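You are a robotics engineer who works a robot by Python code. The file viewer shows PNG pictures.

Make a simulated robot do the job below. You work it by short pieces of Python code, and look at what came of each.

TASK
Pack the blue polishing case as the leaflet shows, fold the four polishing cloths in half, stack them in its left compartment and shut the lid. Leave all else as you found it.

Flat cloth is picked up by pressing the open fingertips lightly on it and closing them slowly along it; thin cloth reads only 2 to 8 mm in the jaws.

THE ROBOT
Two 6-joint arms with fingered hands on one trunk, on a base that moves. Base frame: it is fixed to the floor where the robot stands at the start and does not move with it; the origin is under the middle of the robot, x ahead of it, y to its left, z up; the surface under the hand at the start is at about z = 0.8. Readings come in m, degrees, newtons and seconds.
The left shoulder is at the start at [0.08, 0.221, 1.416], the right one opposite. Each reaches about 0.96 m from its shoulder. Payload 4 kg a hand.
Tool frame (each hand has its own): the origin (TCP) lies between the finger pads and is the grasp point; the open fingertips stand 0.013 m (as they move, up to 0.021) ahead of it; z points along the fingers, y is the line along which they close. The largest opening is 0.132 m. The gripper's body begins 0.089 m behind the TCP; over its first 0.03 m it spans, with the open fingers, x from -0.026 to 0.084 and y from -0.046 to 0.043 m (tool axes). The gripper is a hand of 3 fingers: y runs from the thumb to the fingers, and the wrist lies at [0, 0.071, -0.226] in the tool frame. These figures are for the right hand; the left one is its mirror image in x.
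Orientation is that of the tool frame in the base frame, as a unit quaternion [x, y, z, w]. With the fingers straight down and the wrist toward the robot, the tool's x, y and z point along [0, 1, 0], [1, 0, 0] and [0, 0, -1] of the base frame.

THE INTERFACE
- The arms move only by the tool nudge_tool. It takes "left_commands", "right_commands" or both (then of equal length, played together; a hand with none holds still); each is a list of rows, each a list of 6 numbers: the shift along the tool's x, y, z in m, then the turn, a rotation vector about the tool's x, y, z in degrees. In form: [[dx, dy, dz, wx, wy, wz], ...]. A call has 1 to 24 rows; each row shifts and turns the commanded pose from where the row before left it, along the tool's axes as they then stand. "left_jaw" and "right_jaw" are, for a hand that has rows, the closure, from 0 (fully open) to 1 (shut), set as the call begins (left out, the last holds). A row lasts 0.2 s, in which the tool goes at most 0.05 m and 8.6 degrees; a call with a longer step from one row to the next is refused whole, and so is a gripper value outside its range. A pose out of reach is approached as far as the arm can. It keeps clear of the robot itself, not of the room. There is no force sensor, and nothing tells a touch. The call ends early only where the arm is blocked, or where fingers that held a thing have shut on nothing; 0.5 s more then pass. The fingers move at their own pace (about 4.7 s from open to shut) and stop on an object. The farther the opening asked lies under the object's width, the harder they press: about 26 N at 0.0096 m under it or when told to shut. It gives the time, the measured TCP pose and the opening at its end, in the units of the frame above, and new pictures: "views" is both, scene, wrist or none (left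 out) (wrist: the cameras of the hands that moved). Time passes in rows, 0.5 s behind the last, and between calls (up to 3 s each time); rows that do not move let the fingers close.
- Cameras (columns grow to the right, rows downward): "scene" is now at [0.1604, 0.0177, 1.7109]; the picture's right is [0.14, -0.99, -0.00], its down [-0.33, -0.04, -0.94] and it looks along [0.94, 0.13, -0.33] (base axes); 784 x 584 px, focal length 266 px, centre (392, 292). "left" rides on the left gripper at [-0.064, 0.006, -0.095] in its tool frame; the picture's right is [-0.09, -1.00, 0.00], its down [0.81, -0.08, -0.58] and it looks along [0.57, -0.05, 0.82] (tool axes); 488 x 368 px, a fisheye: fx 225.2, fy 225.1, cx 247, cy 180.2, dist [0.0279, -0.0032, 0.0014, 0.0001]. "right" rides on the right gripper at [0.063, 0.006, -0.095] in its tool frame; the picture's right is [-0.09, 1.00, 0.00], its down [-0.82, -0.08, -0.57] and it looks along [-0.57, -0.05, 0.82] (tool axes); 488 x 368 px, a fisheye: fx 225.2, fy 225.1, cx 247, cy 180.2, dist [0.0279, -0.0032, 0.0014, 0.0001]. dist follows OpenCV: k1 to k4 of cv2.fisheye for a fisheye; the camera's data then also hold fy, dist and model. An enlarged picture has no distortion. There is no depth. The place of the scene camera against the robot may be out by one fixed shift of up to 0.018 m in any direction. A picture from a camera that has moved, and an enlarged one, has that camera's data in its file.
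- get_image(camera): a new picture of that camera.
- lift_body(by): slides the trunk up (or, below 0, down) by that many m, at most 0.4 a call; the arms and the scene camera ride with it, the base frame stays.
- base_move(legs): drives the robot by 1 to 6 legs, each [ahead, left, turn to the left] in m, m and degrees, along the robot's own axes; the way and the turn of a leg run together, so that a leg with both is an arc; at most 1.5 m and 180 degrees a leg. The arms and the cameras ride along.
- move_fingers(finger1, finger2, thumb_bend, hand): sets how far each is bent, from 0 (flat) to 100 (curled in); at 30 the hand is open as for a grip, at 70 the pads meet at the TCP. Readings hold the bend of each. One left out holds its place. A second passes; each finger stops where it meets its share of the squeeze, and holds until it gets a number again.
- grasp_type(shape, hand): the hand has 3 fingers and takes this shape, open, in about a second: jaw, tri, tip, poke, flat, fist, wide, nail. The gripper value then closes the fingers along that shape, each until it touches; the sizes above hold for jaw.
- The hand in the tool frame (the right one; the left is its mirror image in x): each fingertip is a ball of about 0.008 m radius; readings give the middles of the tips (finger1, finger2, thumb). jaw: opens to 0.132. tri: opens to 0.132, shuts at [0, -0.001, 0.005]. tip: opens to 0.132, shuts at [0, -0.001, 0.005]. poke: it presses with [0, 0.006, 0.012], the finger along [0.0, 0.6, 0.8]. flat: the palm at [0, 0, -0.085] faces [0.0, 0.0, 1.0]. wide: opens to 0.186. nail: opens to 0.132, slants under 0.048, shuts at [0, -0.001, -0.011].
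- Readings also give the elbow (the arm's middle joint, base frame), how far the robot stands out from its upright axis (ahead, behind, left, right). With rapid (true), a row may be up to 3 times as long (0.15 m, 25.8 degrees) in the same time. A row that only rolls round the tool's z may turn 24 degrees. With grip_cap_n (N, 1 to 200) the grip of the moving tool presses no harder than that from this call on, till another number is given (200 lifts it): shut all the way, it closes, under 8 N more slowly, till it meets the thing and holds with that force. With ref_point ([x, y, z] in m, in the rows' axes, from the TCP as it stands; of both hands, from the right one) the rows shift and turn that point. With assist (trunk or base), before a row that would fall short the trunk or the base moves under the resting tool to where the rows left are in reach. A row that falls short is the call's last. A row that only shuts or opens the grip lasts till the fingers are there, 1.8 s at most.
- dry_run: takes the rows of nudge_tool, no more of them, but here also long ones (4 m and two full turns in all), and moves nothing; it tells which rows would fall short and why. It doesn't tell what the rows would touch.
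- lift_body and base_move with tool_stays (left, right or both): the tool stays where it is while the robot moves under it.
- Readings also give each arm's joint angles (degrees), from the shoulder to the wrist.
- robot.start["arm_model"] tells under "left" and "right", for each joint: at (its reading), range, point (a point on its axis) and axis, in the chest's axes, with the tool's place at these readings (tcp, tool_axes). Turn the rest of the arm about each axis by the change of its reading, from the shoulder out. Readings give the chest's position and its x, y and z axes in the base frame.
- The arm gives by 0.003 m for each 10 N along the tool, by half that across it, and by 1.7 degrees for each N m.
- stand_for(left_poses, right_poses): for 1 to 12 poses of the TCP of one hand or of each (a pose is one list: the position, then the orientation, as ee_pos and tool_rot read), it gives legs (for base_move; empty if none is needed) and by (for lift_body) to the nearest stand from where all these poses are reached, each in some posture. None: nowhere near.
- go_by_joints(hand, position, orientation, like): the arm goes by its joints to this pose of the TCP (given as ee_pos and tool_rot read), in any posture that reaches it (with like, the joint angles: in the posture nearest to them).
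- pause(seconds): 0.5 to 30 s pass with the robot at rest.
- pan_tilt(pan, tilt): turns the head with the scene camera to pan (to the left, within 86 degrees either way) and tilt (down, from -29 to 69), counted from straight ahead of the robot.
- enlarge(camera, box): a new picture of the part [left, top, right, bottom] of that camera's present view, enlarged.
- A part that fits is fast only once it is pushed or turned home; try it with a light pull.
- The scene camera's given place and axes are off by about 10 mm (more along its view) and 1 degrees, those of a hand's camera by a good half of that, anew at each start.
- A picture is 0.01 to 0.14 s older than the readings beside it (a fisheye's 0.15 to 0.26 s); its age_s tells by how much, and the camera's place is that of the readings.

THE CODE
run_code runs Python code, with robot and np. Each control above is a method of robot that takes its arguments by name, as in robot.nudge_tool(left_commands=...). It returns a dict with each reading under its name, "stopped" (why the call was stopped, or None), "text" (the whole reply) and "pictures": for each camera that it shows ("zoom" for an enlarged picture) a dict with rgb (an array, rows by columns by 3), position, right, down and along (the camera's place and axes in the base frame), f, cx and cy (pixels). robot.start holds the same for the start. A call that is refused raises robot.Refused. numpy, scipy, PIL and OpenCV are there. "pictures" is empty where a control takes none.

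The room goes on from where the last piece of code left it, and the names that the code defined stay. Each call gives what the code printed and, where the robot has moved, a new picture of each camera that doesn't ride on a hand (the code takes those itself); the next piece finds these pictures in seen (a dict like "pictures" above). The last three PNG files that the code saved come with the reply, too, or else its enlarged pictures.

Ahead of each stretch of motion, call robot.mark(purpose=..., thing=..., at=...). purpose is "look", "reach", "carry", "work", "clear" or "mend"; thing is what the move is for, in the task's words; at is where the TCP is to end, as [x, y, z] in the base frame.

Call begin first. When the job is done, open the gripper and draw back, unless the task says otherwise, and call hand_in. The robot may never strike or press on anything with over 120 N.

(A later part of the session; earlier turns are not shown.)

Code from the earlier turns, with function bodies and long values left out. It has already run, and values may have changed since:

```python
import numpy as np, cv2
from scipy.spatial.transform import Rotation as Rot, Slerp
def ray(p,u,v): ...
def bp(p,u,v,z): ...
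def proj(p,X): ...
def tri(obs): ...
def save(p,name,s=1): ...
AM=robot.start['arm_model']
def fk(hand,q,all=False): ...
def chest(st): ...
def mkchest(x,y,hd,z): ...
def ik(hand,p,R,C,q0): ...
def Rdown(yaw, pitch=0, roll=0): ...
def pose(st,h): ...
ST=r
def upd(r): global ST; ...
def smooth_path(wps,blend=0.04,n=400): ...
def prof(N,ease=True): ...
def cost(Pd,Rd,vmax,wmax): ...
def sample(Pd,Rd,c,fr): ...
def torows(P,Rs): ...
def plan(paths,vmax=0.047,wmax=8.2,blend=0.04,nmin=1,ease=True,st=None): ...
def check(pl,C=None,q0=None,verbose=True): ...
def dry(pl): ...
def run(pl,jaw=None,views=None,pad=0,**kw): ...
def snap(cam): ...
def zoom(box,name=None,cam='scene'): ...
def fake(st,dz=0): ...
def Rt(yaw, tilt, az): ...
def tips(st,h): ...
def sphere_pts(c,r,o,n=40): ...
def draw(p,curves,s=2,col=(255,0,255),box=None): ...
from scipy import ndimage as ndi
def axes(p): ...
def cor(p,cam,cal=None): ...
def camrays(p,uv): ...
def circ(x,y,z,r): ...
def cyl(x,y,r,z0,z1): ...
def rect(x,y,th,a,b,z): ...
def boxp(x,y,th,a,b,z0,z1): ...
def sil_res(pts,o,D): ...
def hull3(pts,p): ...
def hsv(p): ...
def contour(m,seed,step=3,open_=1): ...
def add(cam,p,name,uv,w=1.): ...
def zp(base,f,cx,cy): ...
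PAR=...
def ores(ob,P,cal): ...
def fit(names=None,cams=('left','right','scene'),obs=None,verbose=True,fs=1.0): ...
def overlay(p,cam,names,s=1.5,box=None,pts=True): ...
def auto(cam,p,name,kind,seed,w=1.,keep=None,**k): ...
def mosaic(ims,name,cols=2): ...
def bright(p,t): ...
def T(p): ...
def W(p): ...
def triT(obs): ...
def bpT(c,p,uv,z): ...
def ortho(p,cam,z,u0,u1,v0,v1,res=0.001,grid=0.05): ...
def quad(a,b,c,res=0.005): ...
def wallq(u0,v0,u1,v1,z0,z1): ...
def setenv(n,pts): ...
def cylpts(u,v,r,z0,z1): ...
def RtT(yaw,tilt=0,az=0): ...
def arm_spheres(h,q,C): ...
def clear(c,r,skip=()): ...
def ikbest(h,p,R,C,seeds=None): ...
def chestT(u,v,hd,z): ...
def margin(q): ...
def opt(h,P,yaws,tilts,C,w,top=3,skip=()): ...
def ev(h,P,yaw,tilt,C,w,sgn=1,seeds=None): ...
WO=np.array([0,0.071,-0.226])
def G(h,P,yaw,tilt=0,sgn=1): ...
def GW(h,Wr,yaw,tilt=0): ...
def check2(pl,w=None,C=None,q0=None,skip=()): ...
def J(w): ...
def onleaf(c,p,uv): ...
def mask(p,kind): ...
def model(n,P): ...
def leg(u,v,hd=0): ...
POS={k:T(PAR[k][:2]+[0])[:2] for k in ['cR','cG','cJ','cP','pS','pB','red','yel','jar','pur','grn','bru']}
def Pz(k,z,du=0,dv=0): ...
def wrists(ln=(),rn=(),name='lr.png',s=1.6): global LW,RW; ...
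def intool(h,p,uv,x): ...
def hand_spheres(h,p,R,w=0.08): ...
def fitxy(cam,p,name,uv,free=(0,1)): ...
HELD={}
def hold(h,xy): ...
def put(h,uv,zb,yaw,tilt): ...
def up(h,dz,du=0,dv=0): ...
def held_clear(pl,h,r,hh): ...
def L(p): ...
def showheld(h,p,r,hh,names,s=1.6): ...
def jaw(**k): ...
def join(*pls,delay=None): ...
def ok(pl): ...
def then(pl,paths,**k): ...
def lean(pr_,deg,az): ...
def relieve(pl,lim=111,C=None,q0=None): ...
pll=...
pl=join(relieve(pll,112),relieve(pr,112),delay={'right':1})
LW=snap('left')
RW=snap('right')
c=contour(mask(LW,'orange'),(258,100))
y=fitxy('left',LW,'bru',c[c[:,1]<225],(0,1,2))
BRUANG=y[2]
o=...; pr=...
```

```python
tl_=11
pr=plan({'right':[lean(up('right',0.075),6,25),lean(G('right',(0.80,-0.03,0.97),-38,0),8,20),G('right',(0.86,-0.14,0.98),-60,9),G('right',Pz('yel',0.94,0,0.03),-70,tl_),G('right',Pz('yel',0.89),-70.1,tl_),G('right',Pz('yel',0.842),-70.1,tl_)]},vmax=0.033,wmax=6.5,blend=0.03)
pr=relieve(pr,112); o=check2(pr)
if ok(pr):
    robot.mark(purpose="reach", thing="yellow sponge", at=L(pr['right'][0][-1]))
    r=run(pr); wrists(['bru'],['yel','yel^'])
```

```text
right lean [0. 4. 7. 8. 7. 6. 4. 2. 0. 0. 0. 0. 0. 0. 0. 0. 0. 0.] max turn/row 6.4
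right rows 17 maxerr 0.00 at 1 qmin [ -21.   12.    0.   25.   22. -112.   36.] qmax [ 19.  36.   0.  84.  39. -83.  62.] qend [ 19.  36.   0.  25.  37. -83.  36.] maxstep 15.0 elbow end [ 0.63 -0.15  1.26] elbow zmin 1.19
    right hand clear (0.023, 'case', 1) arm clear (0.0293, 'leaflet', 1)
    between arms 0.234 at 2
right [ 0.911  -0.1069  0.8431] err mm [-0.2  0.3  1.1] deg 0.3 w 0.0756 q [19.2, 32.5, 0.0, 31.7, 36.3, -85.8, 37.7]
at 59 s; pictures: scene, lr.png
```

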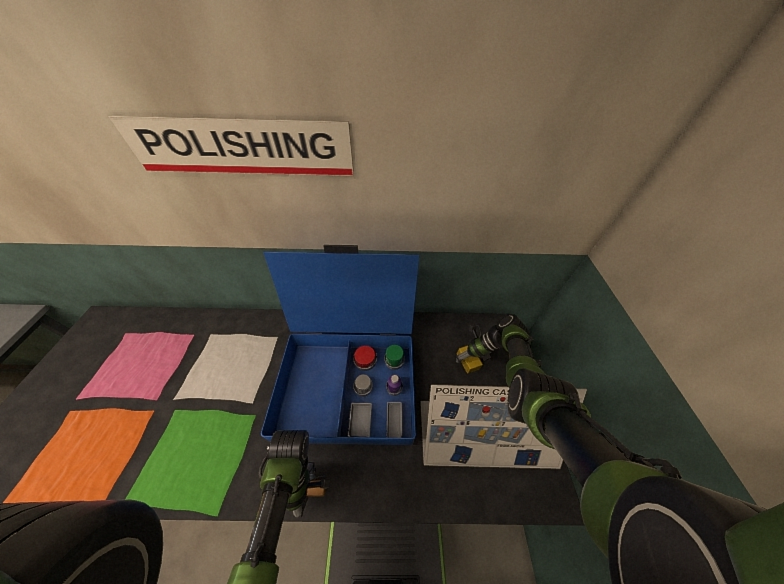

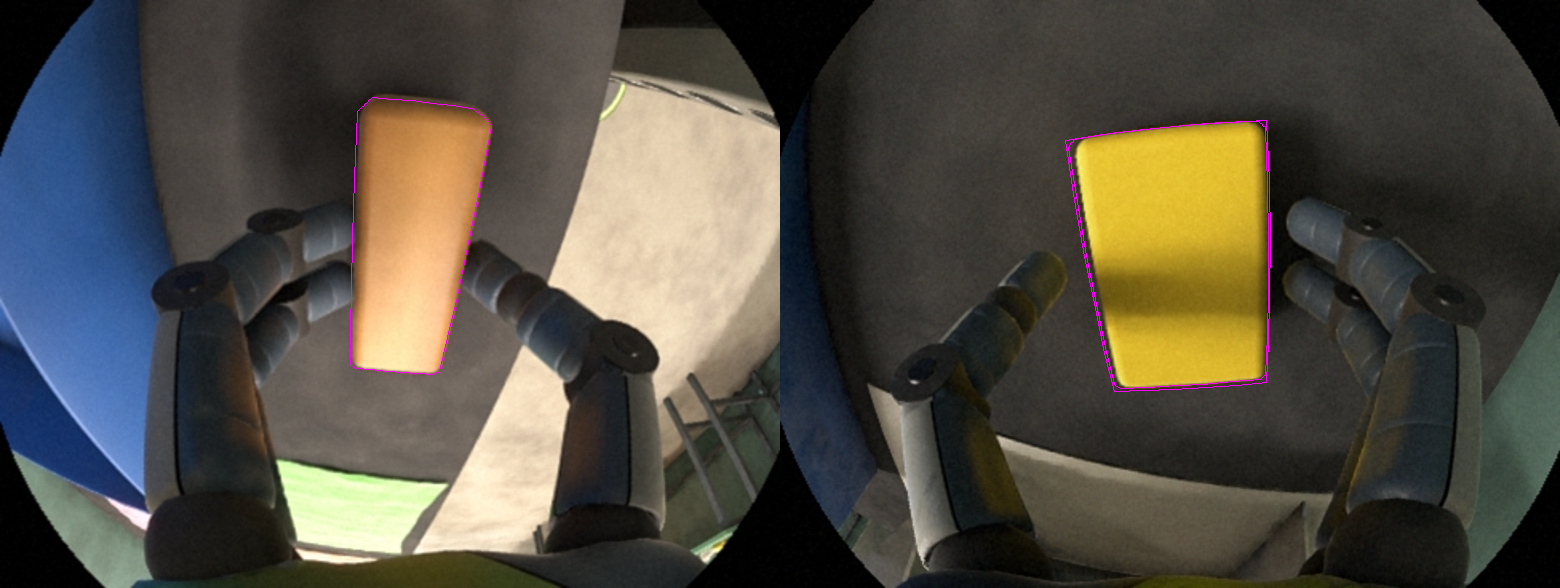

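```python
r=jaw(right=0.0,cap=8)
wrists(['bru'],['yel','yel^'])
c=contour(mask(RW,'yellow'),(248,150)); y=fitxy('right',RW,'yel',c,(0,1,2)); hold('right',y[:2]); YA=y[2]
def putR(h,uv,zb,dyaw,ln=0,az=0):
    R=Rot.from_euler('z',dyaw,degrees=True).as_matrix()@HELD[h][1]
    R=lean((0,R),ln,az)[1]
    return W((uv[0],uv[1],zb))-R@HELD[h][0],R
dy=np.degrees(PAR['th'][0]-YA); print(dy)
pr=plan({'right':[up('right',0.06),putR('right',(0.868,-0.2),0.935,0),putR('right',(0.83,-0.02),0.94,dy/2),putR('right',(0.70,0.10),0.925,dy),putR('right',(0.653,0.1155),0.885,dy),putR('right',(0.6485,0.1155),0.843,dy)]},vmax=0.036,wmax=7,blend=0.025)
pr=then(pr,{'right':[putR('right',(0.6485,0.1155),0.8135,dy)]},vmax=0.011)
o=check2(pr); print(ok(pr))
def box_clear(pl,h,a,b,hh,ang):
    P,Rs=pl[h]; out=[]; loc=np.vstack([np.linspace(c1,c2,8) for z in(0,hh) for c1,c2 in zip(rect(0,0,ang,a,b,z),np.roll(rect(0,0,ang,a,b,z),1,0))])@HELD[h][1]+HELD[h][0]
    for i in range(len(P)): out.append(clear(P[i]+Rs[i].apply(loc),np.zeros(len(loc)))+(i,))
    print('    load',h,min(out))
box_clear(pr,'right',0.088,0.056,0.042,YA)
```

```text
right w 0.0516 [0.9113, -0.1072, 0.843] [[0.0115, 0.033, 0.0045], [-0.0122, 0.0342, 0.0053], [-0.0001, -0.0348, 0.0041]] None
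yel fit [ 0.9099 -0.1059  0.5616  0.0876  0.0557  0.042 ] shift mm [-1.3  1.3 16.1] res 0.71
right bottom centre in tool [-0.0074 -0.002   0.0362]
-20.85579594622595
right rows 23 maxerr 0.00 at 19 qmin [ -43.   -4.    0.   27.   25. -104.   37.] qmax [ 19.  35.   0.  99.  41. -47. 123.] qend [-43.  -3.   0.  83.  29. -47. 118.] maxstep 13.0 elbow end [ 0.4  -0.11  1.17] elbow zmin 1.17
    right hand clear (0.0136, 'case', 23) arm clear (0.0401, 'leaflet', 1)
    between arms 0.082 at 17
True
    load right (0.0205, 'case', 19)
at 61 s; pictures: scene, lr.png
```

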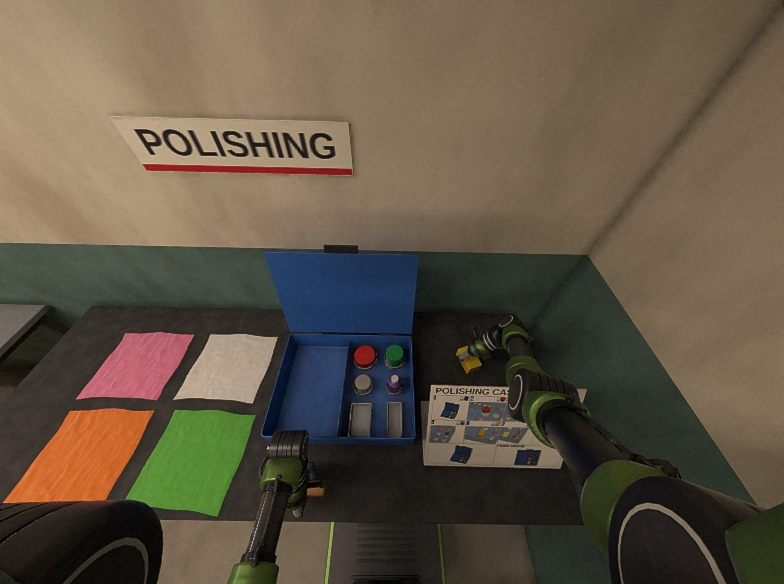

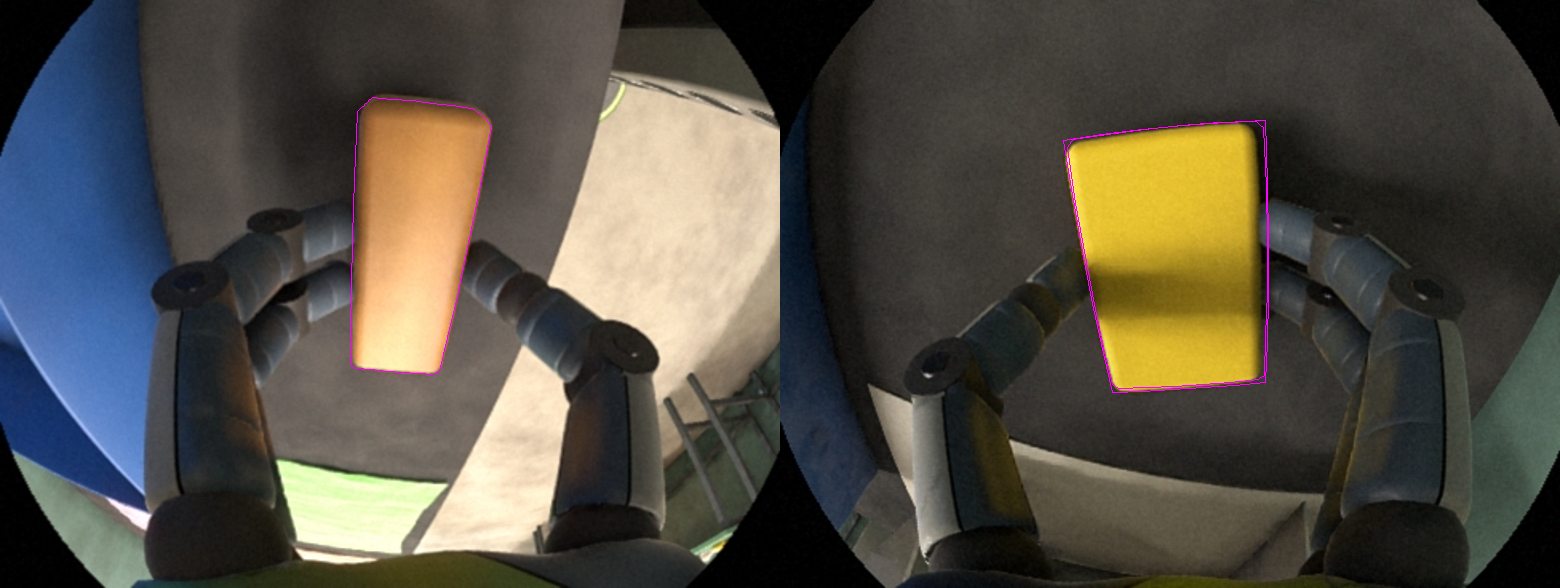

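```python
robot.mark(purpose="carry", thing="yellow sponge", at=L(pr['right'][0][-1]))
r=run(pr)
RW=snap('right'); sz=zoom([330,375,420,445])
mosaic([overlay(RW,'right',['pS^','pB^','cJ^'],1.6),overlay(sz,'scene',['pS^'],1)],'t.png')
```

```text
right [0.6137 0.2392 0.8508] err mm [-0.4  0.6  0.3] deg 0.3 w 0.0516 q [-43.6, -3.4, 0.0, 83.6, 28.0, -47.6, 118.5]
at 67 s; pictures: scene, t.png
```

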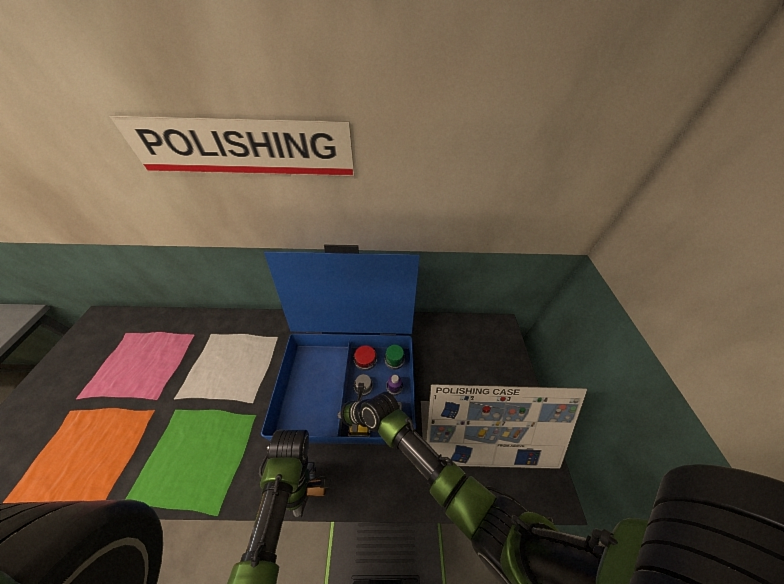

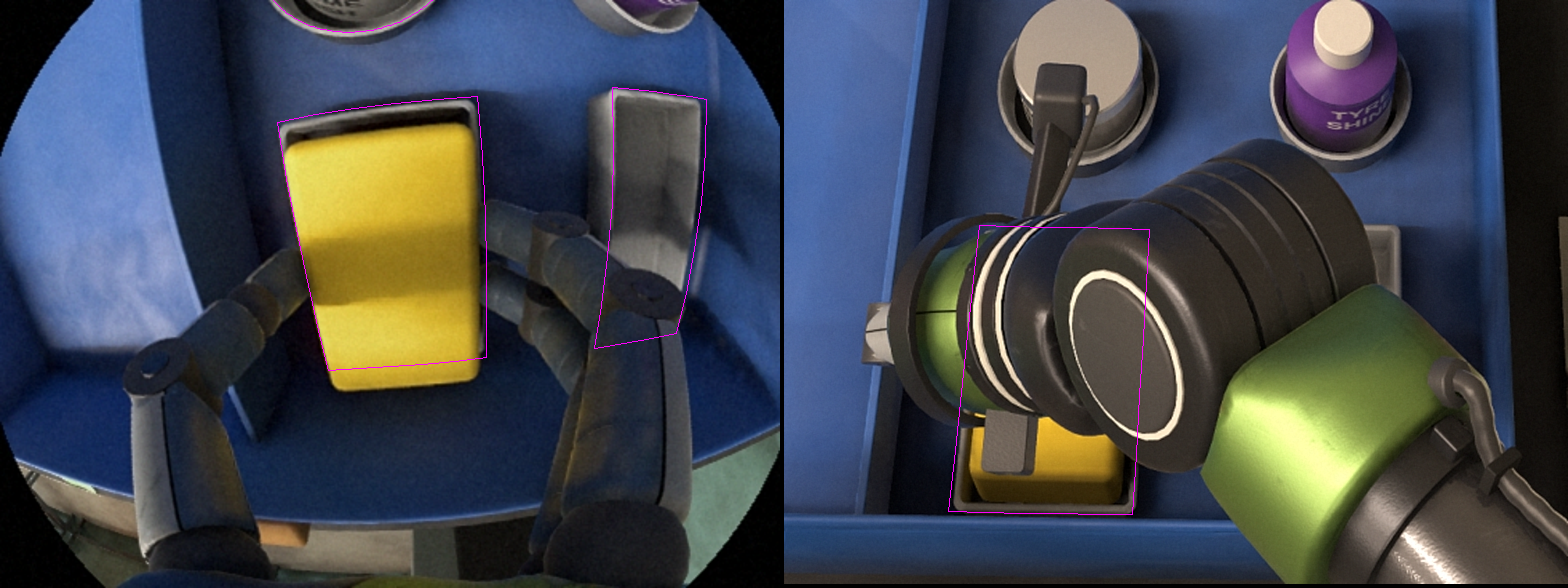

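```python
robot.mark(purpose="clear", thing="yellow sponge", at=ST['right_ee_pos'])
r=jaw(right=0.066)
pr=plan({'right':[up('right',0.075),G('right',(0.59,0.04,0.96),-88,10),G('right',(0.48,-0.16,0.96),-75,14)]},vmax=0.042,wmax=7,blend=0.03)
db=np.degrees(PAR['th'][0]+np.pi-BRUANG); print(db)
tgt=(0.6493,0.0035)
pll=plan({'left':[lean(up('left',0.055),10,0),putR('left',(0.50,0.22),0.925,25,20,0),putR('left',(0.60,0.10),0.925,db-15,8,-25),putR('left',(0.648,0.014),0.895,db,4,-90),putR('left',tgt,0.865,db,3.5,-90),putR('left',tgt,0.843,db,3.5,-90)]},vmax=0.038,wmax=7.5,blend=0.025)
pll=relieve(pll,112)
pll=then(pll,{'left':[putR('left',tgt,0.8148,db,3.5,-90)]},vmax=0.011)
pl=join(pr,pll,delay={'left':1}); o=check2(pl); box_clear(pl,'left',0.099,0.036,0.039,BRUANG); print(ok(pl)); print(T(pl['left'][0][-1]))
```

```text
right w 0.0655 [0.6144, 0.2385, 0.8501] [[0.0117, 0.0406, 0.0044], [-0.012, 0.0408, 0.0055], [-0.0005, -0.0416, 0.0039]] None
89.72670748009257
left lean [0. 0. 0. 0. 0. 0. 0. 0. 0. 0. 0. 0. 0. 0. 0. 0. 0. 0.] max turn/row 7.5
right rows 22 maxerr 0.00 at 6 qmin [ -43.  -44.    0.   83.   25. -102.   46.] qmax [ 27.  -3.   0. 129.  42. -48. 123.] qend [  27.  -44.    0.  129.   38. -102.   46.] maxstep 17.0 elbow end [ 0.16 -0.06  1.25] elbow zmin 1.17
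left rows 22 maxerr 0.00 at 21 qmin [ -29.  -42.    0.   84.   -1. -112.   -2.] qmax [  3.  -4.   0. 129.  40. -64. 112.] qend [-29.  -4.   0.  84.  40. -64. 106.] maxstep 12.0 elbow end [0.3  0.3  1.17] elbow zmin 1.17
    right hand clear (0.0094, 'case', 0) arm clear (0.0885, 'case', 0)
    left hand clear (0.0057, 'case', 22) arm clear (0.0837, 'leaflet', 22)
    between arms 0.088 at 1
    load left (0.0084, 'case', 15)
right hand would fall short: row 10, 11 (row 10: the arm would meet the robot's body; short by 0.011 m and 1.0 degrees; the last pose is in reach with the trunk moved by -0.65 m; with assist the robot looks for a place from which the rows are in reach)
left fingertips at the last pose, as now bent (base frame): [[0.641, 0.159, 0.843], [0.618, 0.154, 0.843], [0.639, 0.11, 0.846]]
right fingertips at the last pose, as now bent (base frame): [[0.531, -0.094, 0.957], [0.511, -0.105, 0.951], [0.484, -0.026, 0.955]]
False
[0.6487 0.0068 0.8496]
at 68 s; pictures: scene
```

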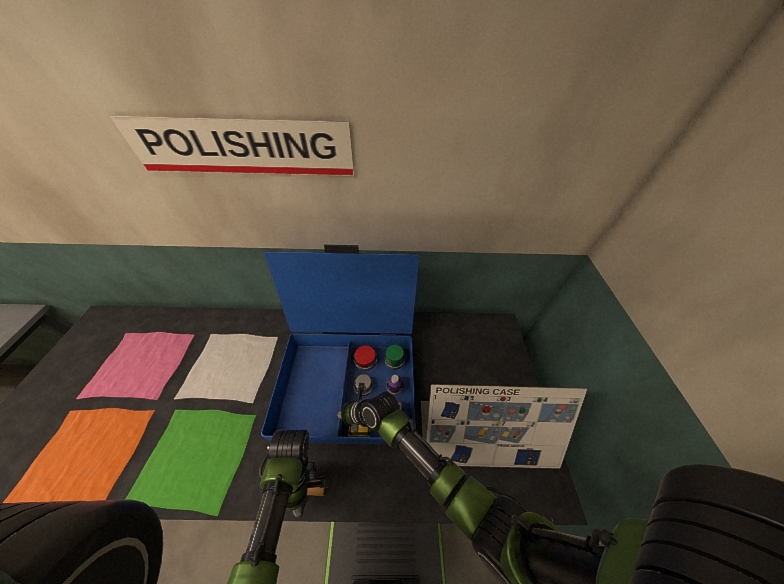

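```python
pr=plan({'right':[up('right',0.075),G('right',(0.59,0.06,0.96),-90,10),G('right',(0.47,-0.075,0.96),-88,8)]},vmax=0.042,wmax=7,blend=0.03)
pll=plan({'left':[lean(up('left',0.055),10,0),putR('left',(0.50,0.23),0.93,25,20,0),putR('left',(0.615,0.11),0.935,db-15,8,-25),putR('left',(0.655,0.016),0.91,db,4,-90),putR('left',(0.651,0.0035),0.87,db,3.5,-90),putR('left',tgt,0.843,db,3.5,-90)]},vmax=0.038,wmax=7.5,blend=0.025)
pll=relieve(pll,112)
pll=then(pll,{'left':[putR('left',tgt,0.8148,db,3.5,-90)]},vmax=0.011)
pl=join(pr,pll,delay={'left':0}); o=check2(pl); box_clear(pl,'left',0.099,0.036,0.039,BRUANG); good=ok(pl); print(good)
```

```text
left lean [0. 0. 0. 0. 0. 0. 0. 0. 0. 0. 0. 0. 0. 0. 0. 0. 0. 0. 0.] max turn/row 7.2
right rows 22 maxerr 0.00 at 6 qmin [-43. -45.   0.  83.  24. -64. 104.] qmax [-29.  -3.   0. 129.  36. -48. 125.] qend [-29. -45.   0. 129.  36. -63. 104.] maxstep 9.0 elbow end [ 0.21 -0.28  1.25] elbow zmin 1.17
left rows 22 maxerr 0.00 at 18 qmin [ -29.  -42.    0.   84.   -1. -112.   -2.] qmax [  6.  -4.   0. 130.  40. -64. 113.] qend [-29.  -4.   0.  84.  40. -64. 106.] maxstep 12.0 elbow end [0.3  0.3  1.17] elbow zmin 1.17
    right hand clear (0.0094, 'case', 0) arm clear (0.0885, 'case', 0)
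    left hand clear (0.0057, 'case', 22) arm clear (0.0837, 'leaflet', 22)
    between arms 0.085 at 6
    load left (0.0158, 'case', 18)
True
at 68 s; pictures: scene
```

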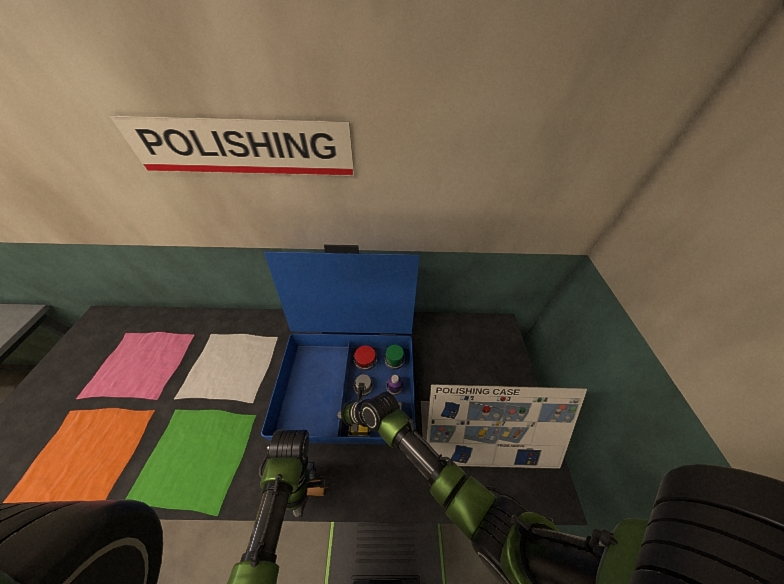

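```python
def cut(pl,a,b=None): return {h:(P[a:b],Rs[a:b]) for h,(P,Rs) in pl.items()}
k=int(np.argmin(np.abs(pl['left'][0][12:,2]-(pl['left'][0][-1,2]+0.0282))))+12; print(k)
robot.mark(purpose="carry", thing="brush", at=L(pl['left'][0][-1]))
r=run(cut(pl,0,k+1))
def showbox(h,p,a,b,hh,ang,names,s=1.6):
    P,R=pose(ST,h); q=cor(p,h); cs=[hull3(model(n,PAR),q) for n in names]
    for z in(0,hh): cs.append(hull3(P+(rect(0,0,ang,a,b,z)@HELD[h][1]+HELD[h][0])@R.T,q))
    return draw(q,cs,s)
LW=snap('left'); sz=zoom([355,380,445,450])
mosaic([showbox('left',LW,0.099,0.036,0.039,BRUANG,['pS^','pB^','cP^']),overlay(sz,'scene',['pB^'],1)],'t.png')
```

```text
18
right [0.4755 0.0168 0.9591] err mm [-0.1 -1.7 -0.9] deg 0.3 w 0.0655 q [-29.6, -45.5, 0.0, 129.6, 36.0, -61.4, 104.0]
left [0.6347 0.1322 0.8771] err mm [-0.1 -1.6 -0.7] deg 0.3 w 0.0336 q [-30.0, -5.6, 0.0, 90.9, 38.0, -67.4, 110.0]
at 72 s; pictures: scene, t.png
```

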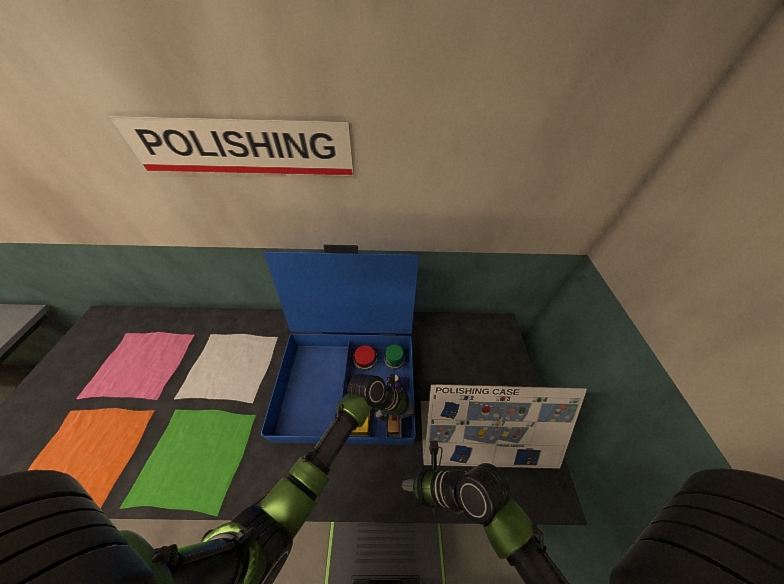

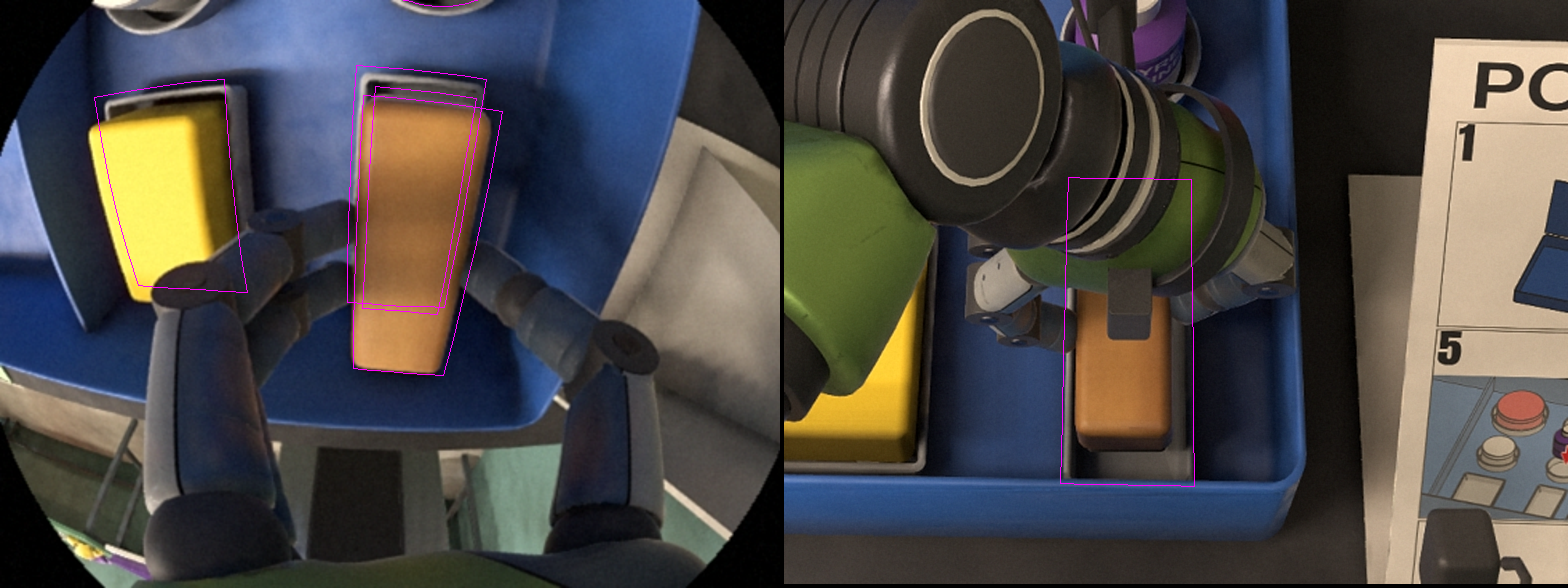

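```python
pll=plan({'left':[putR('left',(0.6485,0.0035),0.8148,db,3.5,-90)]},vmax=0.011)
r=run(pll)
robot.mark(purpose="clear", thing="brush", at=ST['left_ee_pos'])
r=jaw(left=0.045)
LW=snap('left'); sz=zoom([355,380,445,450])
mosaic([overlay(LW,'left',['pS^','pB^','cP^'],1.6),overlay(sz,'scene',['pB^'],1)],'t.png')
```

```text
left [0.6336 0.1339 0.8496] err mm [-0.4  0.3 -0. ] deg 0.2 w 0.0336 q [-29.4, -4.9, 0.0, 85.3, 40.0, -63.8, 105.9]
left w 0.0437 [0.6335, 0.1341, 0.85] [[-0.0121, 0.0302, 0.0054], [0.012, 0.0302, 0.0051], [-0.0003, -0.0301, 0.004]] None
at 74 s; pictures: scene, t.png
```

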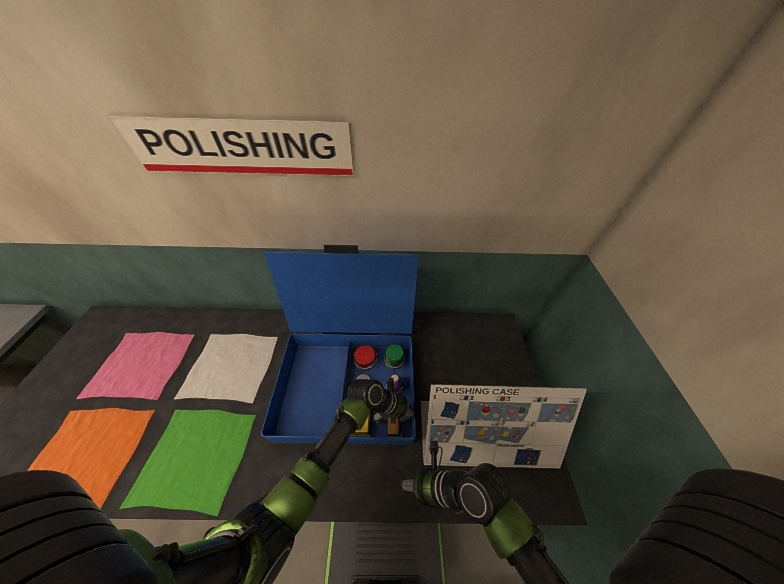

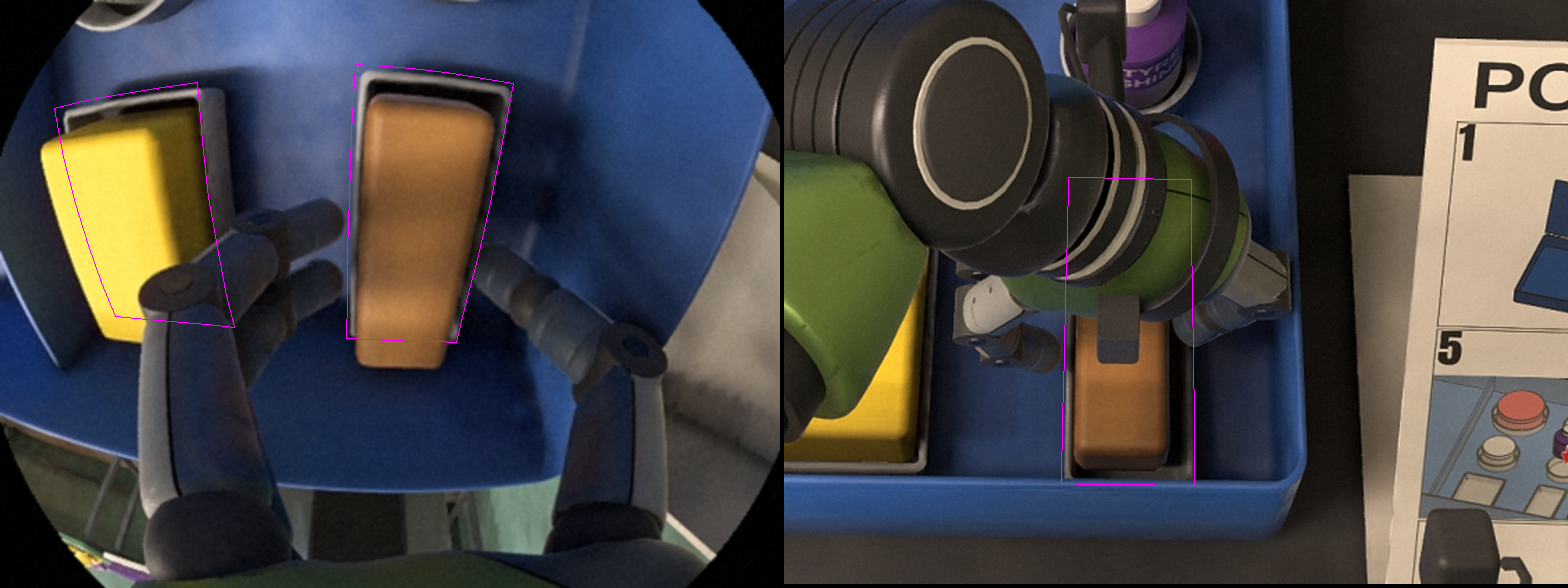

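```python
z1=zoom([165,322,290,415]); z2=zoom([110,400,270,520]); z3=zoom([65,320,205,410]); z4=zoom([15,400,165,510])
mosaic([ortho(z1,'scene',0.807,0.66,1.02,0.44,0.84,0.0006),ortho(z2,'scene',0.807,0.36,0.72,0.43,0.83,0.0006),ortho(z3,'scene',0.807,0.66,1.02,0.78,1.18,0.0006),ortho(z4,'scene',0.807,0.36,0.72,0.77,1.17,0.0006)],'t.png')
```

```text
at 74 s; pictures: t.png
```

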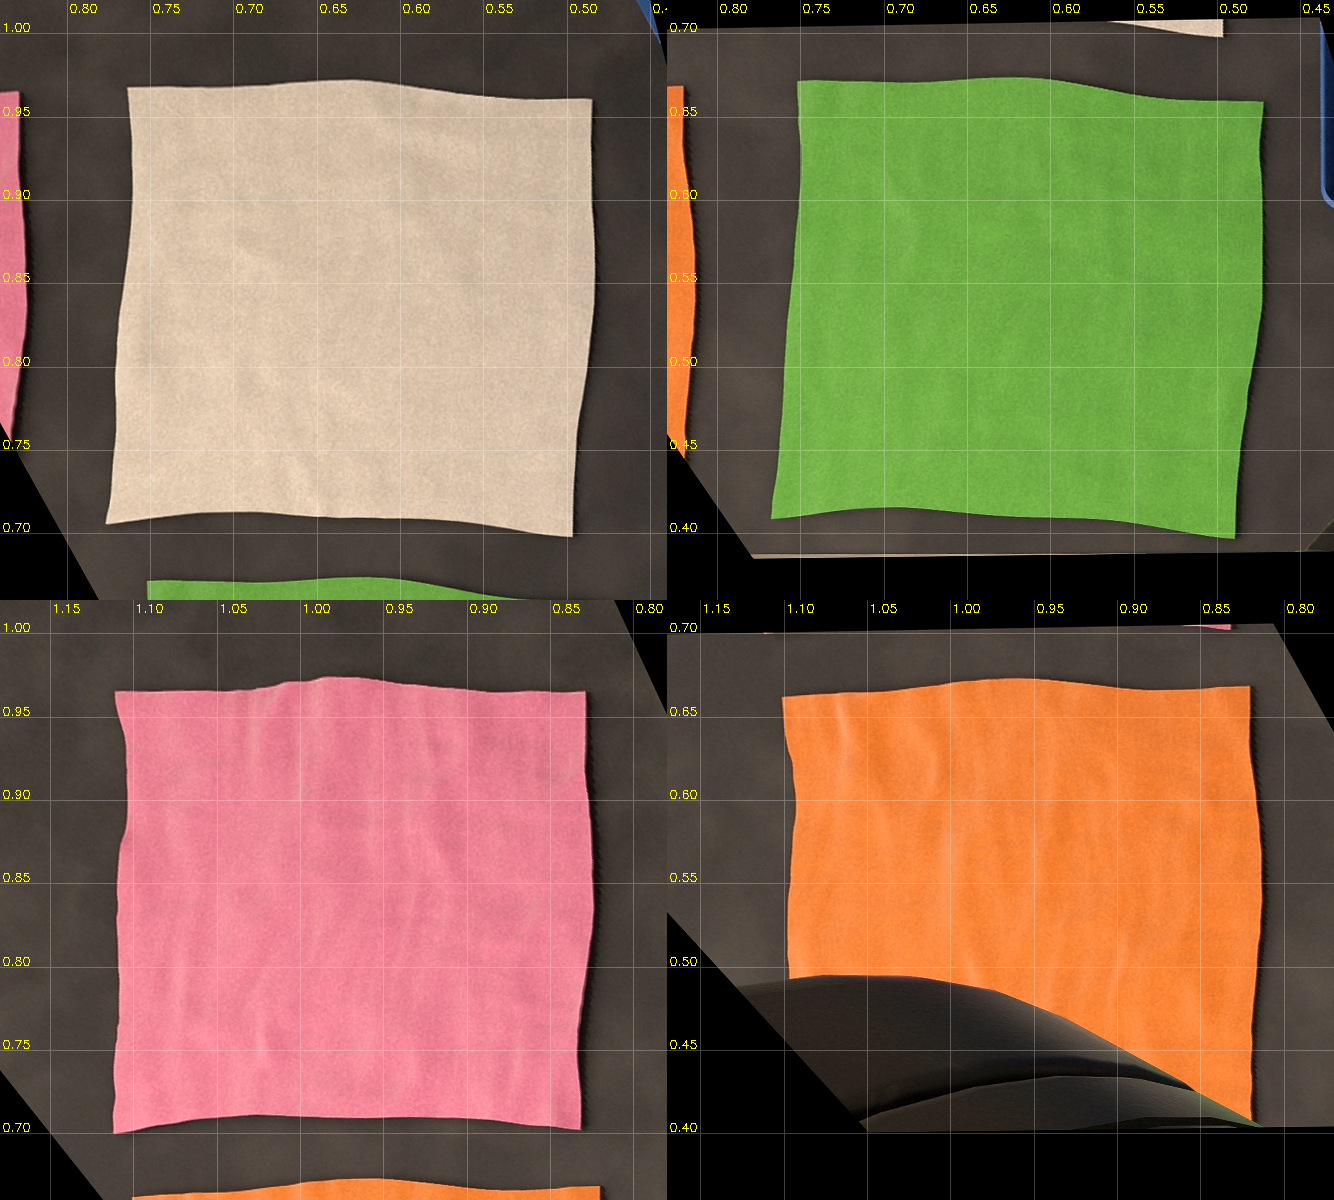

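```python
CL={'white':(0.838,0.627),'green':(0.538,0.618),'pink':(0.838,0.976),'orange':(0.538,0.957)}
HS=0.092
def need(h,P,yaw,C,q0,tilt0=0,lim=111):
    sh=C[0]+C[1]@np.array(AM[h]['point'][1])
    for t in np.arange(tilt0,41,3):
        p,R=G(h,P,yaw,t); q,e=ik(h,p,R,C,q0)
        if e<0.02 and abs(q[5])<=lim and q[3]>24 and abs(q[6])<168: return t,q
    return 99,q
def elb(h,q): return fk(h,q,True)[2][3]
def bodyhit(e): return (abs(e[1])<0.19 and e[0]<-0.02) or (abs(e[1])<0.125 and e[0]<0.04)
def scan(C,cl,verbose=False):
    out=[]
    for h,s,yaw in(('right',-1,-90),('left',1,90)):
        row=[]
        pts=[(CL[c][0]+s*HS,CL[c][1],z) for c in cl for z in(0.819,1.04)]+[(0.748+s*HS,0.36,1.04),(0.748+s*HS,0.245,0.83)]
        for P in pts:
            t,q=need(h,P,yaw,C,[0,10,0,80,30,-70,110]); row.append('%d%s(e%d,r%d)'%(t,'B' if bodyhit(elb(h,q)) else '',q[3],q[6]))
        out.append(h[0]+' '+' '.join(row))
    return out
for u,v,hd,z in [(0.28,0.45,0,1.42),(0.28,0.45,-15,1.47),(0.28,0.48,-15,1.5),(0.28,0.5,-25,1.47),(0.28,0.45,-10,1.45)]:
    print(u,v,hd,z); print('\n'.join(scan(chestT(u,v,hd,z),['green','white'])))
```

```text
0.28 0.45 0 1.42
r 0(e104,r162) 9(e132,r167) 0(e70,r123) 0(e97,r140) 12(e142,r120) 0(e110,r87)
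l 0(e112,r90) 99B(e146,r67) 0(e49,r83) 6(e87,r104) 0(e90,r129) 0(e39,r112)
0.28 0.45 -15 1.47
r 0(e90,r149) 0(e121,r161) 0(e36,r107) 0(e80,r132) 0(e121,r121) 0(e93,r84)
l 0B(e108,r77) 99B(e146,r46) 0(e54,r78) 6(e96,r100) 0(e100,r128) 0(e51,r113)
0.28 0.48 -15 1.5
r 0(e88,r144) 0(e123,r158) 0(e32,r101) 0(e81,r129) 0(e119,r115) 0(e86,r77)
l 0B(e103,r80) 6B(e142,r100) 0(e46,r76) 0(e88,r102) 0(e94,r127) 0(e30,r106)
0.28 0.5 -25 1.47
r 0(e94,r138) 0(e125,r153) 0(e33,r100) 0(e78,r127) 6(e119,r111) 0(e84,r79)
l 0B(e111,r80) 99B(e146,r36) 0(e64,r82) 6(e103,r103) 0(e103,r132) 0(e54,r118)
0.28 0.45 -10 1.45
r 0(e95,r154) 0(e125,r164) 0(e51,r115) 0(e86,r135) 3(e128,r123) 0(e99,r86)
l 0B(e110,r82) 99B(e146,r52) 0(e54,r80) 6(e94,r102) 0(e97,r129) 0(e49,r114)
at 74 s; pictures: none, as the robot has not moved
```

```python
def pair(u,v,z,rot=0,tl=(0,0),ln=0,hs=None):
    """poses of both hands on a fold line through (u,v); rot: turn of the line; tl: forward tilt (right,left); ln: tips lean to the left"""
    hs=hs or HS; d=np.array([np.cos(np.radians(rot)),np.sin(np.radians(rot))])*hs; z=np.broadcast_to(z,2)
    return {'right':lean(G('right',(u-d[0],v-d[1],z[0]),-90+rot,tl[0]),ln,90+rot),'left':lean(G('left',(u+d[0],v+d[1],z[1]),90+rot,tl[1]),ln,90+rot)}
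def pairplan(wps,st=None,vmax=0.04,blend=0.04,ease=True,nmin=1):
    """both hands on one time base, so that their spacing is kept"""
    st=st or ST; A={h:[pose(st,h)]+[w[h] for w in wps] for h in('left','right')}
    Pm=[(a[0]+b[0])/2 for a,b in zip(A['left'],A['right'])]
    Ls=[max(max(np.linalg.norm(A[h][i+1][0]-A[h][i][0]),np.degrees(Rot.from_matrix(A[h][i][1].T@A[h][i+1][1]).magnitude())*vmax/7) for h in A) for i in range(len(Pm)-1)]
    s=np.r_[0,np.cumsum(np.maximum(Ls,1e-5))]; n=400; t=np.linspace(0,s[-1],n); X=[]
    for h in A:
        P=np.array([a[0] for a in A[h]]); Q=Slerp(s,Rot.from_matrix(np.array([a[1] for a in A[h]])))(np.clip(t,0,s[-1])).as_quat()
        for i in range(1,n):
            if Q[i]@Q[i-1]<0: Q[i]*=-1
        X.append(np.c_[np.stack([np.interp(t,s,P[:,k]) for k in range(3)],1),Q])
    X=np.hstack(X); w=int(blend/t[1])
    if w>0 and len(wps)>1:
        cs=np.vstack([np.zeros(14),np.cumsum(X,0)]); X=np.array([(cs[i+min(w,i,n-1-i)+1]-cs[i-min(w,i,n-1-i)])/(2*min(w,i,n-1-i)+1) for i in range(n)])
    D={h:(X[:,7*k:7*k+3],Rot.from_quat(X[:,7*k+3:7*k+7])) for k,h in enumerate(A)}
    c=np.r_[0,np.cumsum(np.maximum(*[np.diff(cost(*D[h],vmax,7)) for h in D]))]
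    N=max(nmin,int(np.ceil(c[-1])))
    while np.diff(prof(N,ease)).max()*c[-1]>1.0001: N+=1
    return {h:sample(*D[h],c,prof(N,ease)) for h in D}
def fakeat(ps):
    F=dict(ST)
    for h in ps: F[h+'_ee_pos']=ps[h][0]; F[h+'_tool_rot']=Rot.from_matrix(ps[h][1]).as_quat()
    return F
def sim(c,C):
    u,v=CL[c]; ps=pair(u,v,0.819); F=fakeat(ps)
    q0={h:ik(h,*ps[h],C,[0,10,0,80,30,-70,110])[0] for h in ps}
    pl=pairplan([pair(u,v,0.90),pair((u+0.748)/2,v-0.03,0.98),pair(0.748,0.50,1.035,tl=(0,6)),pair(0.748,0.365,1.035,tl=(0,8)),pair(0.748,0.36,0.93,tl=(0,8)),pair(0.748,0.245,0.83,tl=(0,8),ln=12)],st=F)
    pl=relieve(pl,111,C,q0); o=check2(pl,{'left':0.005,'right':0.005},C,q0)
    for h in o: print('   ',h,'body',[i for i,q in enumerate(o[h]) if bodyhit(elb(h,q))],elb(h,o[h][0]).round(2),elb(h,o[h][4]).round(2))
for u,v,hd,z in [(0.27,0.46,-8,1.46),(0.27,0.46,0,1.43)]:
    for c in('green','white'):
        print('==',u,v,hd,z,c); sim(c,chestT(u,v,hd,z))
```

```text
== 0.27 0.46 -8 1.46 green
left lean [0. 0. 0. 0. 0. 0. 0. 0. 0. 0. 0. 0. 0. 0. 0. 0. 0. 0. 0. 0. 0.] max turn/row 3.0
right lean [0. 0. 0. 0. 0. 0. 0. 0. 0. 0. 0. 0. 0. 0. 0. 0. 0. 0. 0. 0. 0.] max turn/row 3.0
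left rows 20 maxerr 0.00 at 2 qmin [ -35.  -20.    0.   34.   21. -108.   85.] qmax [ 13.  40.   0. 121.  43. -51. 123.] qend [-35.  40.   0.  34.  21. -51. 120.] maxstep 14.0 elbow end [0.47 0.59 1.2 ] elbow zmin 1.08
right rows 20 maxerr 0.00 at 11 qmin [ -76.   -7.    0.   92.   16. -109.   78.] qmax [  9.   6.   0. 124.  50. -53. 155.] qend [   9.   -4.    0.   92.   50. -102.   78.] maxstep 8.0 elbow end [0.28 0.29 1.08] elbow zmin 1.08
    left hand clear (0.0027, 'case', 20) arm clear (0.0943, 'lid', 20)
    right hand clear (0.003, 'case', 20) arm clear (0.0811, 'case', 20)
    between arms -0.018 at 5
    left body [] [-0.01  0.2  -0.37] [ 0.04  0.21 -0.37]
    right body [] [ 0.08 -0.22 -0.38] [ 0.08 -0.21 -0.38]
== 0.27 0.46 -8 1.46 white
left lean [0. 0. 0. 0. 0. 0. 0. 0. 0. 0. 0. 0. 0. 0. 0. 0. 0. 0. 0.] max turn/row 3.1
right lean [0. 0. 0. 0. 0. 0. 0. 0. 0. 0. 0. 0. 0. 0. 0. 0. 0. 0. 0.] max turn/row 3.1
left rows 18 maxerr 0.00 at 15 qmin [ -35.   16.    0.   34.   21. -104.   79.] qmax [ 11.  40.   0. 105.  42. -51. 123.] qend [-35.  40.   0.  34.  21. -51. 120.] maxstep 14.0 elbow end [0.47 0.59 1.2 ] elbow zmin 1.11
right rows 18 maxerr 0.00 at 11 qmin [ -46.   -7.    0.   51.   31. -109.   78.] qmax [  9.  28.   0. 124.  50. -58. 134.] qend [   9.   -4.    0.   92.   50. -102.   78.] maxstep 10.0 elbow end [0.28 0.29 1.08] elbow zmin 1.08
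    left hand clear (0.0027, 'case', 18) arm clear (0.0943, 'lid', 18)
    right hand clear (0.003, 'case', 18) arm clear (0.0811, 'case', 18)
    between arms -0.009 at 5
    left body [] [ 0.3   0.26 -0.3 ] [ 0.25  0.25 -0.33]
    right body [] [ 0.22 -0.07 -0.31] [ 0.19 -0.11 -0.34]
== 0.27 0.46 0 1.43 green
left lean [0. 0. 0. 0. 0. 0. 0. 0. 0. 0. 0. 0. 0. 0. 0. 0. 0. 0. 0. 0. 0.] max turn/row 3.0
right lean [0. 0. 0. 0. 0. 0. 0. 0. 0. 0. 1. 3. 4. 4. 3. 1. 0. 0. 0. 0. 0.] max turn/row 3.0
left rows 20 maxerr 0.00 at 17 qmin [ -42.  -16.    0.   22.   21. -111.   91.] qmax [  2.  49.   0. 121.  43. -48. 123.] qend [-42.  49.   0.  22.  22. -48. 117.] maxstep 16.0 elbow end [0.47 0.58 1.21] elbow zmin 1.05
right rows 20 maxerr 0.00 at 20 qmin [ -73.  -11.    0.  102.   12. -110.   80.] qmax [ 20.   4.   0. 135.  51. -57. 162.] qend [  20.   -9.    0.  102.   51. -108.   80.] maxstep 8.0 elbow end [0.28 0.31 1.05] elbow zmin 1.05
    left hand clear (0.0027, 'case', 20) arm clear (0.0943, 'lid', 20)
    right hand clear (0.003, 'case', 20) arm clear (0.0811, 'case', 20)
    between arms -0.016 at 4
    left body [] [ 0.01  0.22 -0.37] [ 0.08  0.22 -0.38]
    right body [] [ 0.07 -0.24 -0.38] [ 0.08 -0.22 -0.38]
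== 0.27 0.46 0 1.43 white
left lean [0. 0. 0. 0. 0. 0. 0. 0. 0. 0. 0. 0. 0. 0. 0. 0. 0. 0. 0.] max turn/row 3.1
right lean [0. 0. 0. 0. 0. 0. 0. 0. 0. 2. 4. 4. 3. 1. 0. 0. 0. 0. 0.] max turn/row 3.1
left rows 18 maxerr 0.00 at 15 qmin [ -42.   22.    0.   22.   21. -105.   81.] qmax [  2.  49.   0. 101.  42. -48. 124.] qend [-42.  49.   0.  22.  22. -48. 117.] maxstep 16.0 elbow end [0.47 0.58 1.21] elbow zmin 1.10
right rows 18 maxerr 0.00 at 9 qmin [ -39.  -11.    0.   68.   30. -110.   80.] qmax [ 20.  20.   0. 135.  51. -65. 138.] qend [  20.   -9.    0.  102.   51. -108.   80.] maxstep 9.0 elbow end [0.28 0.31 1.05] elbow zmin 1.05
    left hand clear (0.0027, 'case', 18) arm clear (0.0943, 'lid', 18)
    right hand clear (0.003, 'case', 18) arm clear (0.0811, 'case', 18)
    between arms -0.008 at 5
    left body [] [ 0.33  0.23 -0.28] [ 0.29  0.22 -0.31]
    right body [] [ 0.2  -0.12 -0.34] [ 0.19 -0.13 -0.35]
at 74 s; pictures: none, as the robot has not moved
```

```python
def closest(ps,C,w=0.01):
    S={}
    for h in ps:
        q=ik(h,*ps[h],C,[0,10,0,80,30,-70,110])[0]; c,r,_=hand_spheres(h,*ps[h],w); c2,r2=arm_spheres(h,q,C); S[h]=(np.vstack([c,c2]),np.r_[r,r2])
    D=np.linalg.norm(S['left'][0][:,None]-S['right'][0][None],axis=2)-S['left'][1][:,None]-S['right'][1][None]; i,j=np.unravel_index(D.argmin(),D.shape)
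    return round(D.min(),3),i,j,T(S['left'][0][i]).round(2),T(S['right'][0][j]).round(2)
C=chestT(0.27,0.46,-8,1.46)
for ps in (pair(0.538,0.618,0.819),pair(0.538,0.618,0.95),pair(0.64,0.59,0.98),pair(0.838,0.627,0.819),pair(0.8,0.59,0.98),pair(0.748,0.365,1.035,tl=(0,8)),pair(0.748,0.245,0.83,tl=(0,8),ln=12)): print(closest(ps,C))
```

```text
(np.float64(0.016), np.int64(56), np.int64(68), array([0.4 , 0.67, 1.05]), array([0.45, 0.57, 1.02]))
(np.float64(-0.028), np.int64(56), np.int64(41), array([0.41, 0.67, 1.1 ]), array([0.45, 0.63, 1.07]))
(np.float64(-0.018), np.int64(56), np.int64(41), array([0.52, 0.66, 1.1 ]), array([0.55, 0.6 , 1.1 ]))
(np.float64(0.038), np.int64(59), np.int64(68), array([0.75, 0.69, 1.09]), array([0.75, 0.58, 1.02]))
(np.float64(-0.01), np.int64(56), np.int64(41), array([0.67, 0.66, 1.13]), array([0.71, 0.6 , 1.1 ]))
(np.float64(0.049), np.int64(45), np.int64(43), array([0.82, 0.38, 1.18]), array([0.72, 0.36, 1.14]))
(np.float64(0.049), np.int64(45), np.int64(43), array([0.82, 0.22, 0.98]), array([0.72, 0.22, 0.93]))
at 74 s; pictures: none, as the robot has not moved
```

```python
def assess(pss,C):
    out=[]; 
    for ps in pss:
        S={}; info=''
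        for h in ps:
            P,R=ps[h]; sh=C[0]+C[1]@np.array(AM[h]['point'][1]); d=P+R@WO-sh; a=np.arctan2(d[1],d[0]); ax=np.array([np.sin(a),-np.cos(a),0])
            for t in np.arange(0,31,3):
                R2=Rot.from_rotvec(ax*np.radians(t)).as_matrix()@R; q,e=ik(h,P,R2,C,[0,10,0,80,30,-70,110])
                if e<0.02 and abs(q[5])<=111: break
            c,r,_=hand_spheres(h,P,R2,0.01); c2,r2=arm_spheres(h,q,C); S[h]=(np.vstack([c,c2]),np.r_[r,r2]); info+='%s%d/e%d%s '%(h[0],t,q[3],'B' if bodyhit(elb(h,q)) else '')
        D=np.linalg.norm(S['left'][0][:,None]-S['right'][0][None],axis=2)-S['left'][1][:,None]-S['right'][1][None]
        out.append(info+'%.3f'%D.min())
    return ' | '.join(out)
for hd,z in((0,1.42),(-10,1.46),(-20,1.48)):
    for dv in(0.0,0.06,0.12):
        print('far',hd,z,dv,assess([pair(0.838,0.627,zz) for zz in(0.819,0.93,1.035)],chestT(0.28,0.627+dv,hd,z)))
    for vb in(0.34,0.42):
        print('lay',hd,z,vb,assess([pair(0.748,0.365,1.035,tl=(0,8)),pair(0.748,0.36,0.93,tl=(0,8)),pair(0.748,0.25,0.835,tl=(0,8),ln=10)],chestT(0.28,vb,hd,z)))
    for ub in(0.05,0.15,0.28):
        print('near',hd,z,ub,assess([pair(0.538,0.618,zz) for zz in(0.819,0.93,1.035)],chestT(ub,0.66,hd,z)))
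    print()
```

```text
far 0 1.42 0.0 r0/e90 l0/e40 0.064 | r0/e106 l0/e64 0.050 | r0/e116 l0/e76 0.029
far 0 1.42 0.06 r0/e93 l0/e27 0.064 | r0/e109 l0/e58 0.064 | r6/e123 l0/e70 0.052
far 0 1.42 0.12 r0/e95 l6/e24 0.054 | r0/e111 l0/e48 0.064 | r12/e128 l0/e63 0.073
lay 0 1.42 0.34 r0/e128 l0/e105 0.021 | r0/e118 l0/e95 0.033 | r0/e109 l0/e68 0.049
lay 0 1.42 0.42 r6/e137 l0/e100 0.050 | r0/e123 l0/e89 0.049 | r0/e108 l0/e53 0.049
near 0 1.42 0.05 r0/e103 l0/e61 0.064 | r0/e119 l0/e80 0.057 | r3/e132 l0/e90 0.045
near 0 1.42 0.15 r0/e115 l0/e84 0.064 | r0/e132 l0/e100 0.062 | r0/e145 l0/e110 0.048
near 0 1.42 0.28 r0/e124 l0/e104 0.064 | r0/e143 l0/e120 0.064 | r30/e146 l0/e130 0.100

far -10 1.46 0.0 r0/e74 l0/e46 0.064 | r0/e93 l0/e70 0.051 | r0/e105 l0/e83 0.028
far -10 1.46 0.06 r0/e78 l0/e37 0.064 | r0/e96 l0/e65 0.064 | r0/e108 l0/e79 0.046
far -10 1.46 0.12 r0/e80 l3/e28 0.059 | r0/e98 l0/e57 0.064 | r3/e112 l0/e72 0.067
lay -10 1.46 0.34 r0/e118 l0/e110 0.020 | r0/e107 l0/e98 0.036 | r0/e96 l0/e71 0.049
lay -10 1.46 0.42 r0/e124 l0/e105 0.043 | r0/e112 l0/e93 0.049 | r0/e96 l0/e57 0.049
near -10 1.46 0.05 r0/e90 l0/e64 0.064 | r0/e108 l0/e84 0.060 | r0/e120 l0/e96 0.044
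near -10 1.46 0.15 r0/e103 l0/e85 0.064 | r0/e121 l0/e103 0.064 | r0/e135 l0/e115 0.053
near -10 1.46 0.28 r0/e114 l0/e102 0.064 | r0/e134 l0/e120 0.064 | r30/e146 l0/e133 0.108

far -20 1.48 0.0 r0/e60 l0/e54 0.064 | r0/e81 l0/e77 0.046 | r0/e94 l0/e91 0.021
far -20 1.48 0.06 r0/e64 l0/e48 0.064 | r0/e85 l0/e73 0.064 | r0/e98 l0/e87 0.042
far -20 1.48 0.12 r0/e67 l0/e38 0.064 | r0/e87 l0/e67 0.064 | r0/e100 l0/e81 0.061
lay -20 1.48 0.34 r0/e109 l0/e115 0.015 | r0/e97 l0/e102 0.035 | r0/e85 l0/e76 0.049
lay -20 1.48 0.42 r0/e115 l0/e111 0.041 | r0/e102 l0/e98 0.049 | r0/e85 l0/e65 0.049
near -20 1.48 0.05 r0/e79 l0/e70 0.064 | r0/e98 l0/e90 0.058 | r0/e111 l0/e103 0.041
near -20 1.48 0.15 r0/e94 l0/e88 0.064 | r0/e113 l0/e107 0.064 | r0/e127 l0/e120 0.053
near -20 1.48 0.28 r0/e108 l0/e103 0.064 | r0/e127 l0/e122 0.064 | r0/e142 l0/e137 0.064
at 74 s; pictures: none, as the robot has not moved
```

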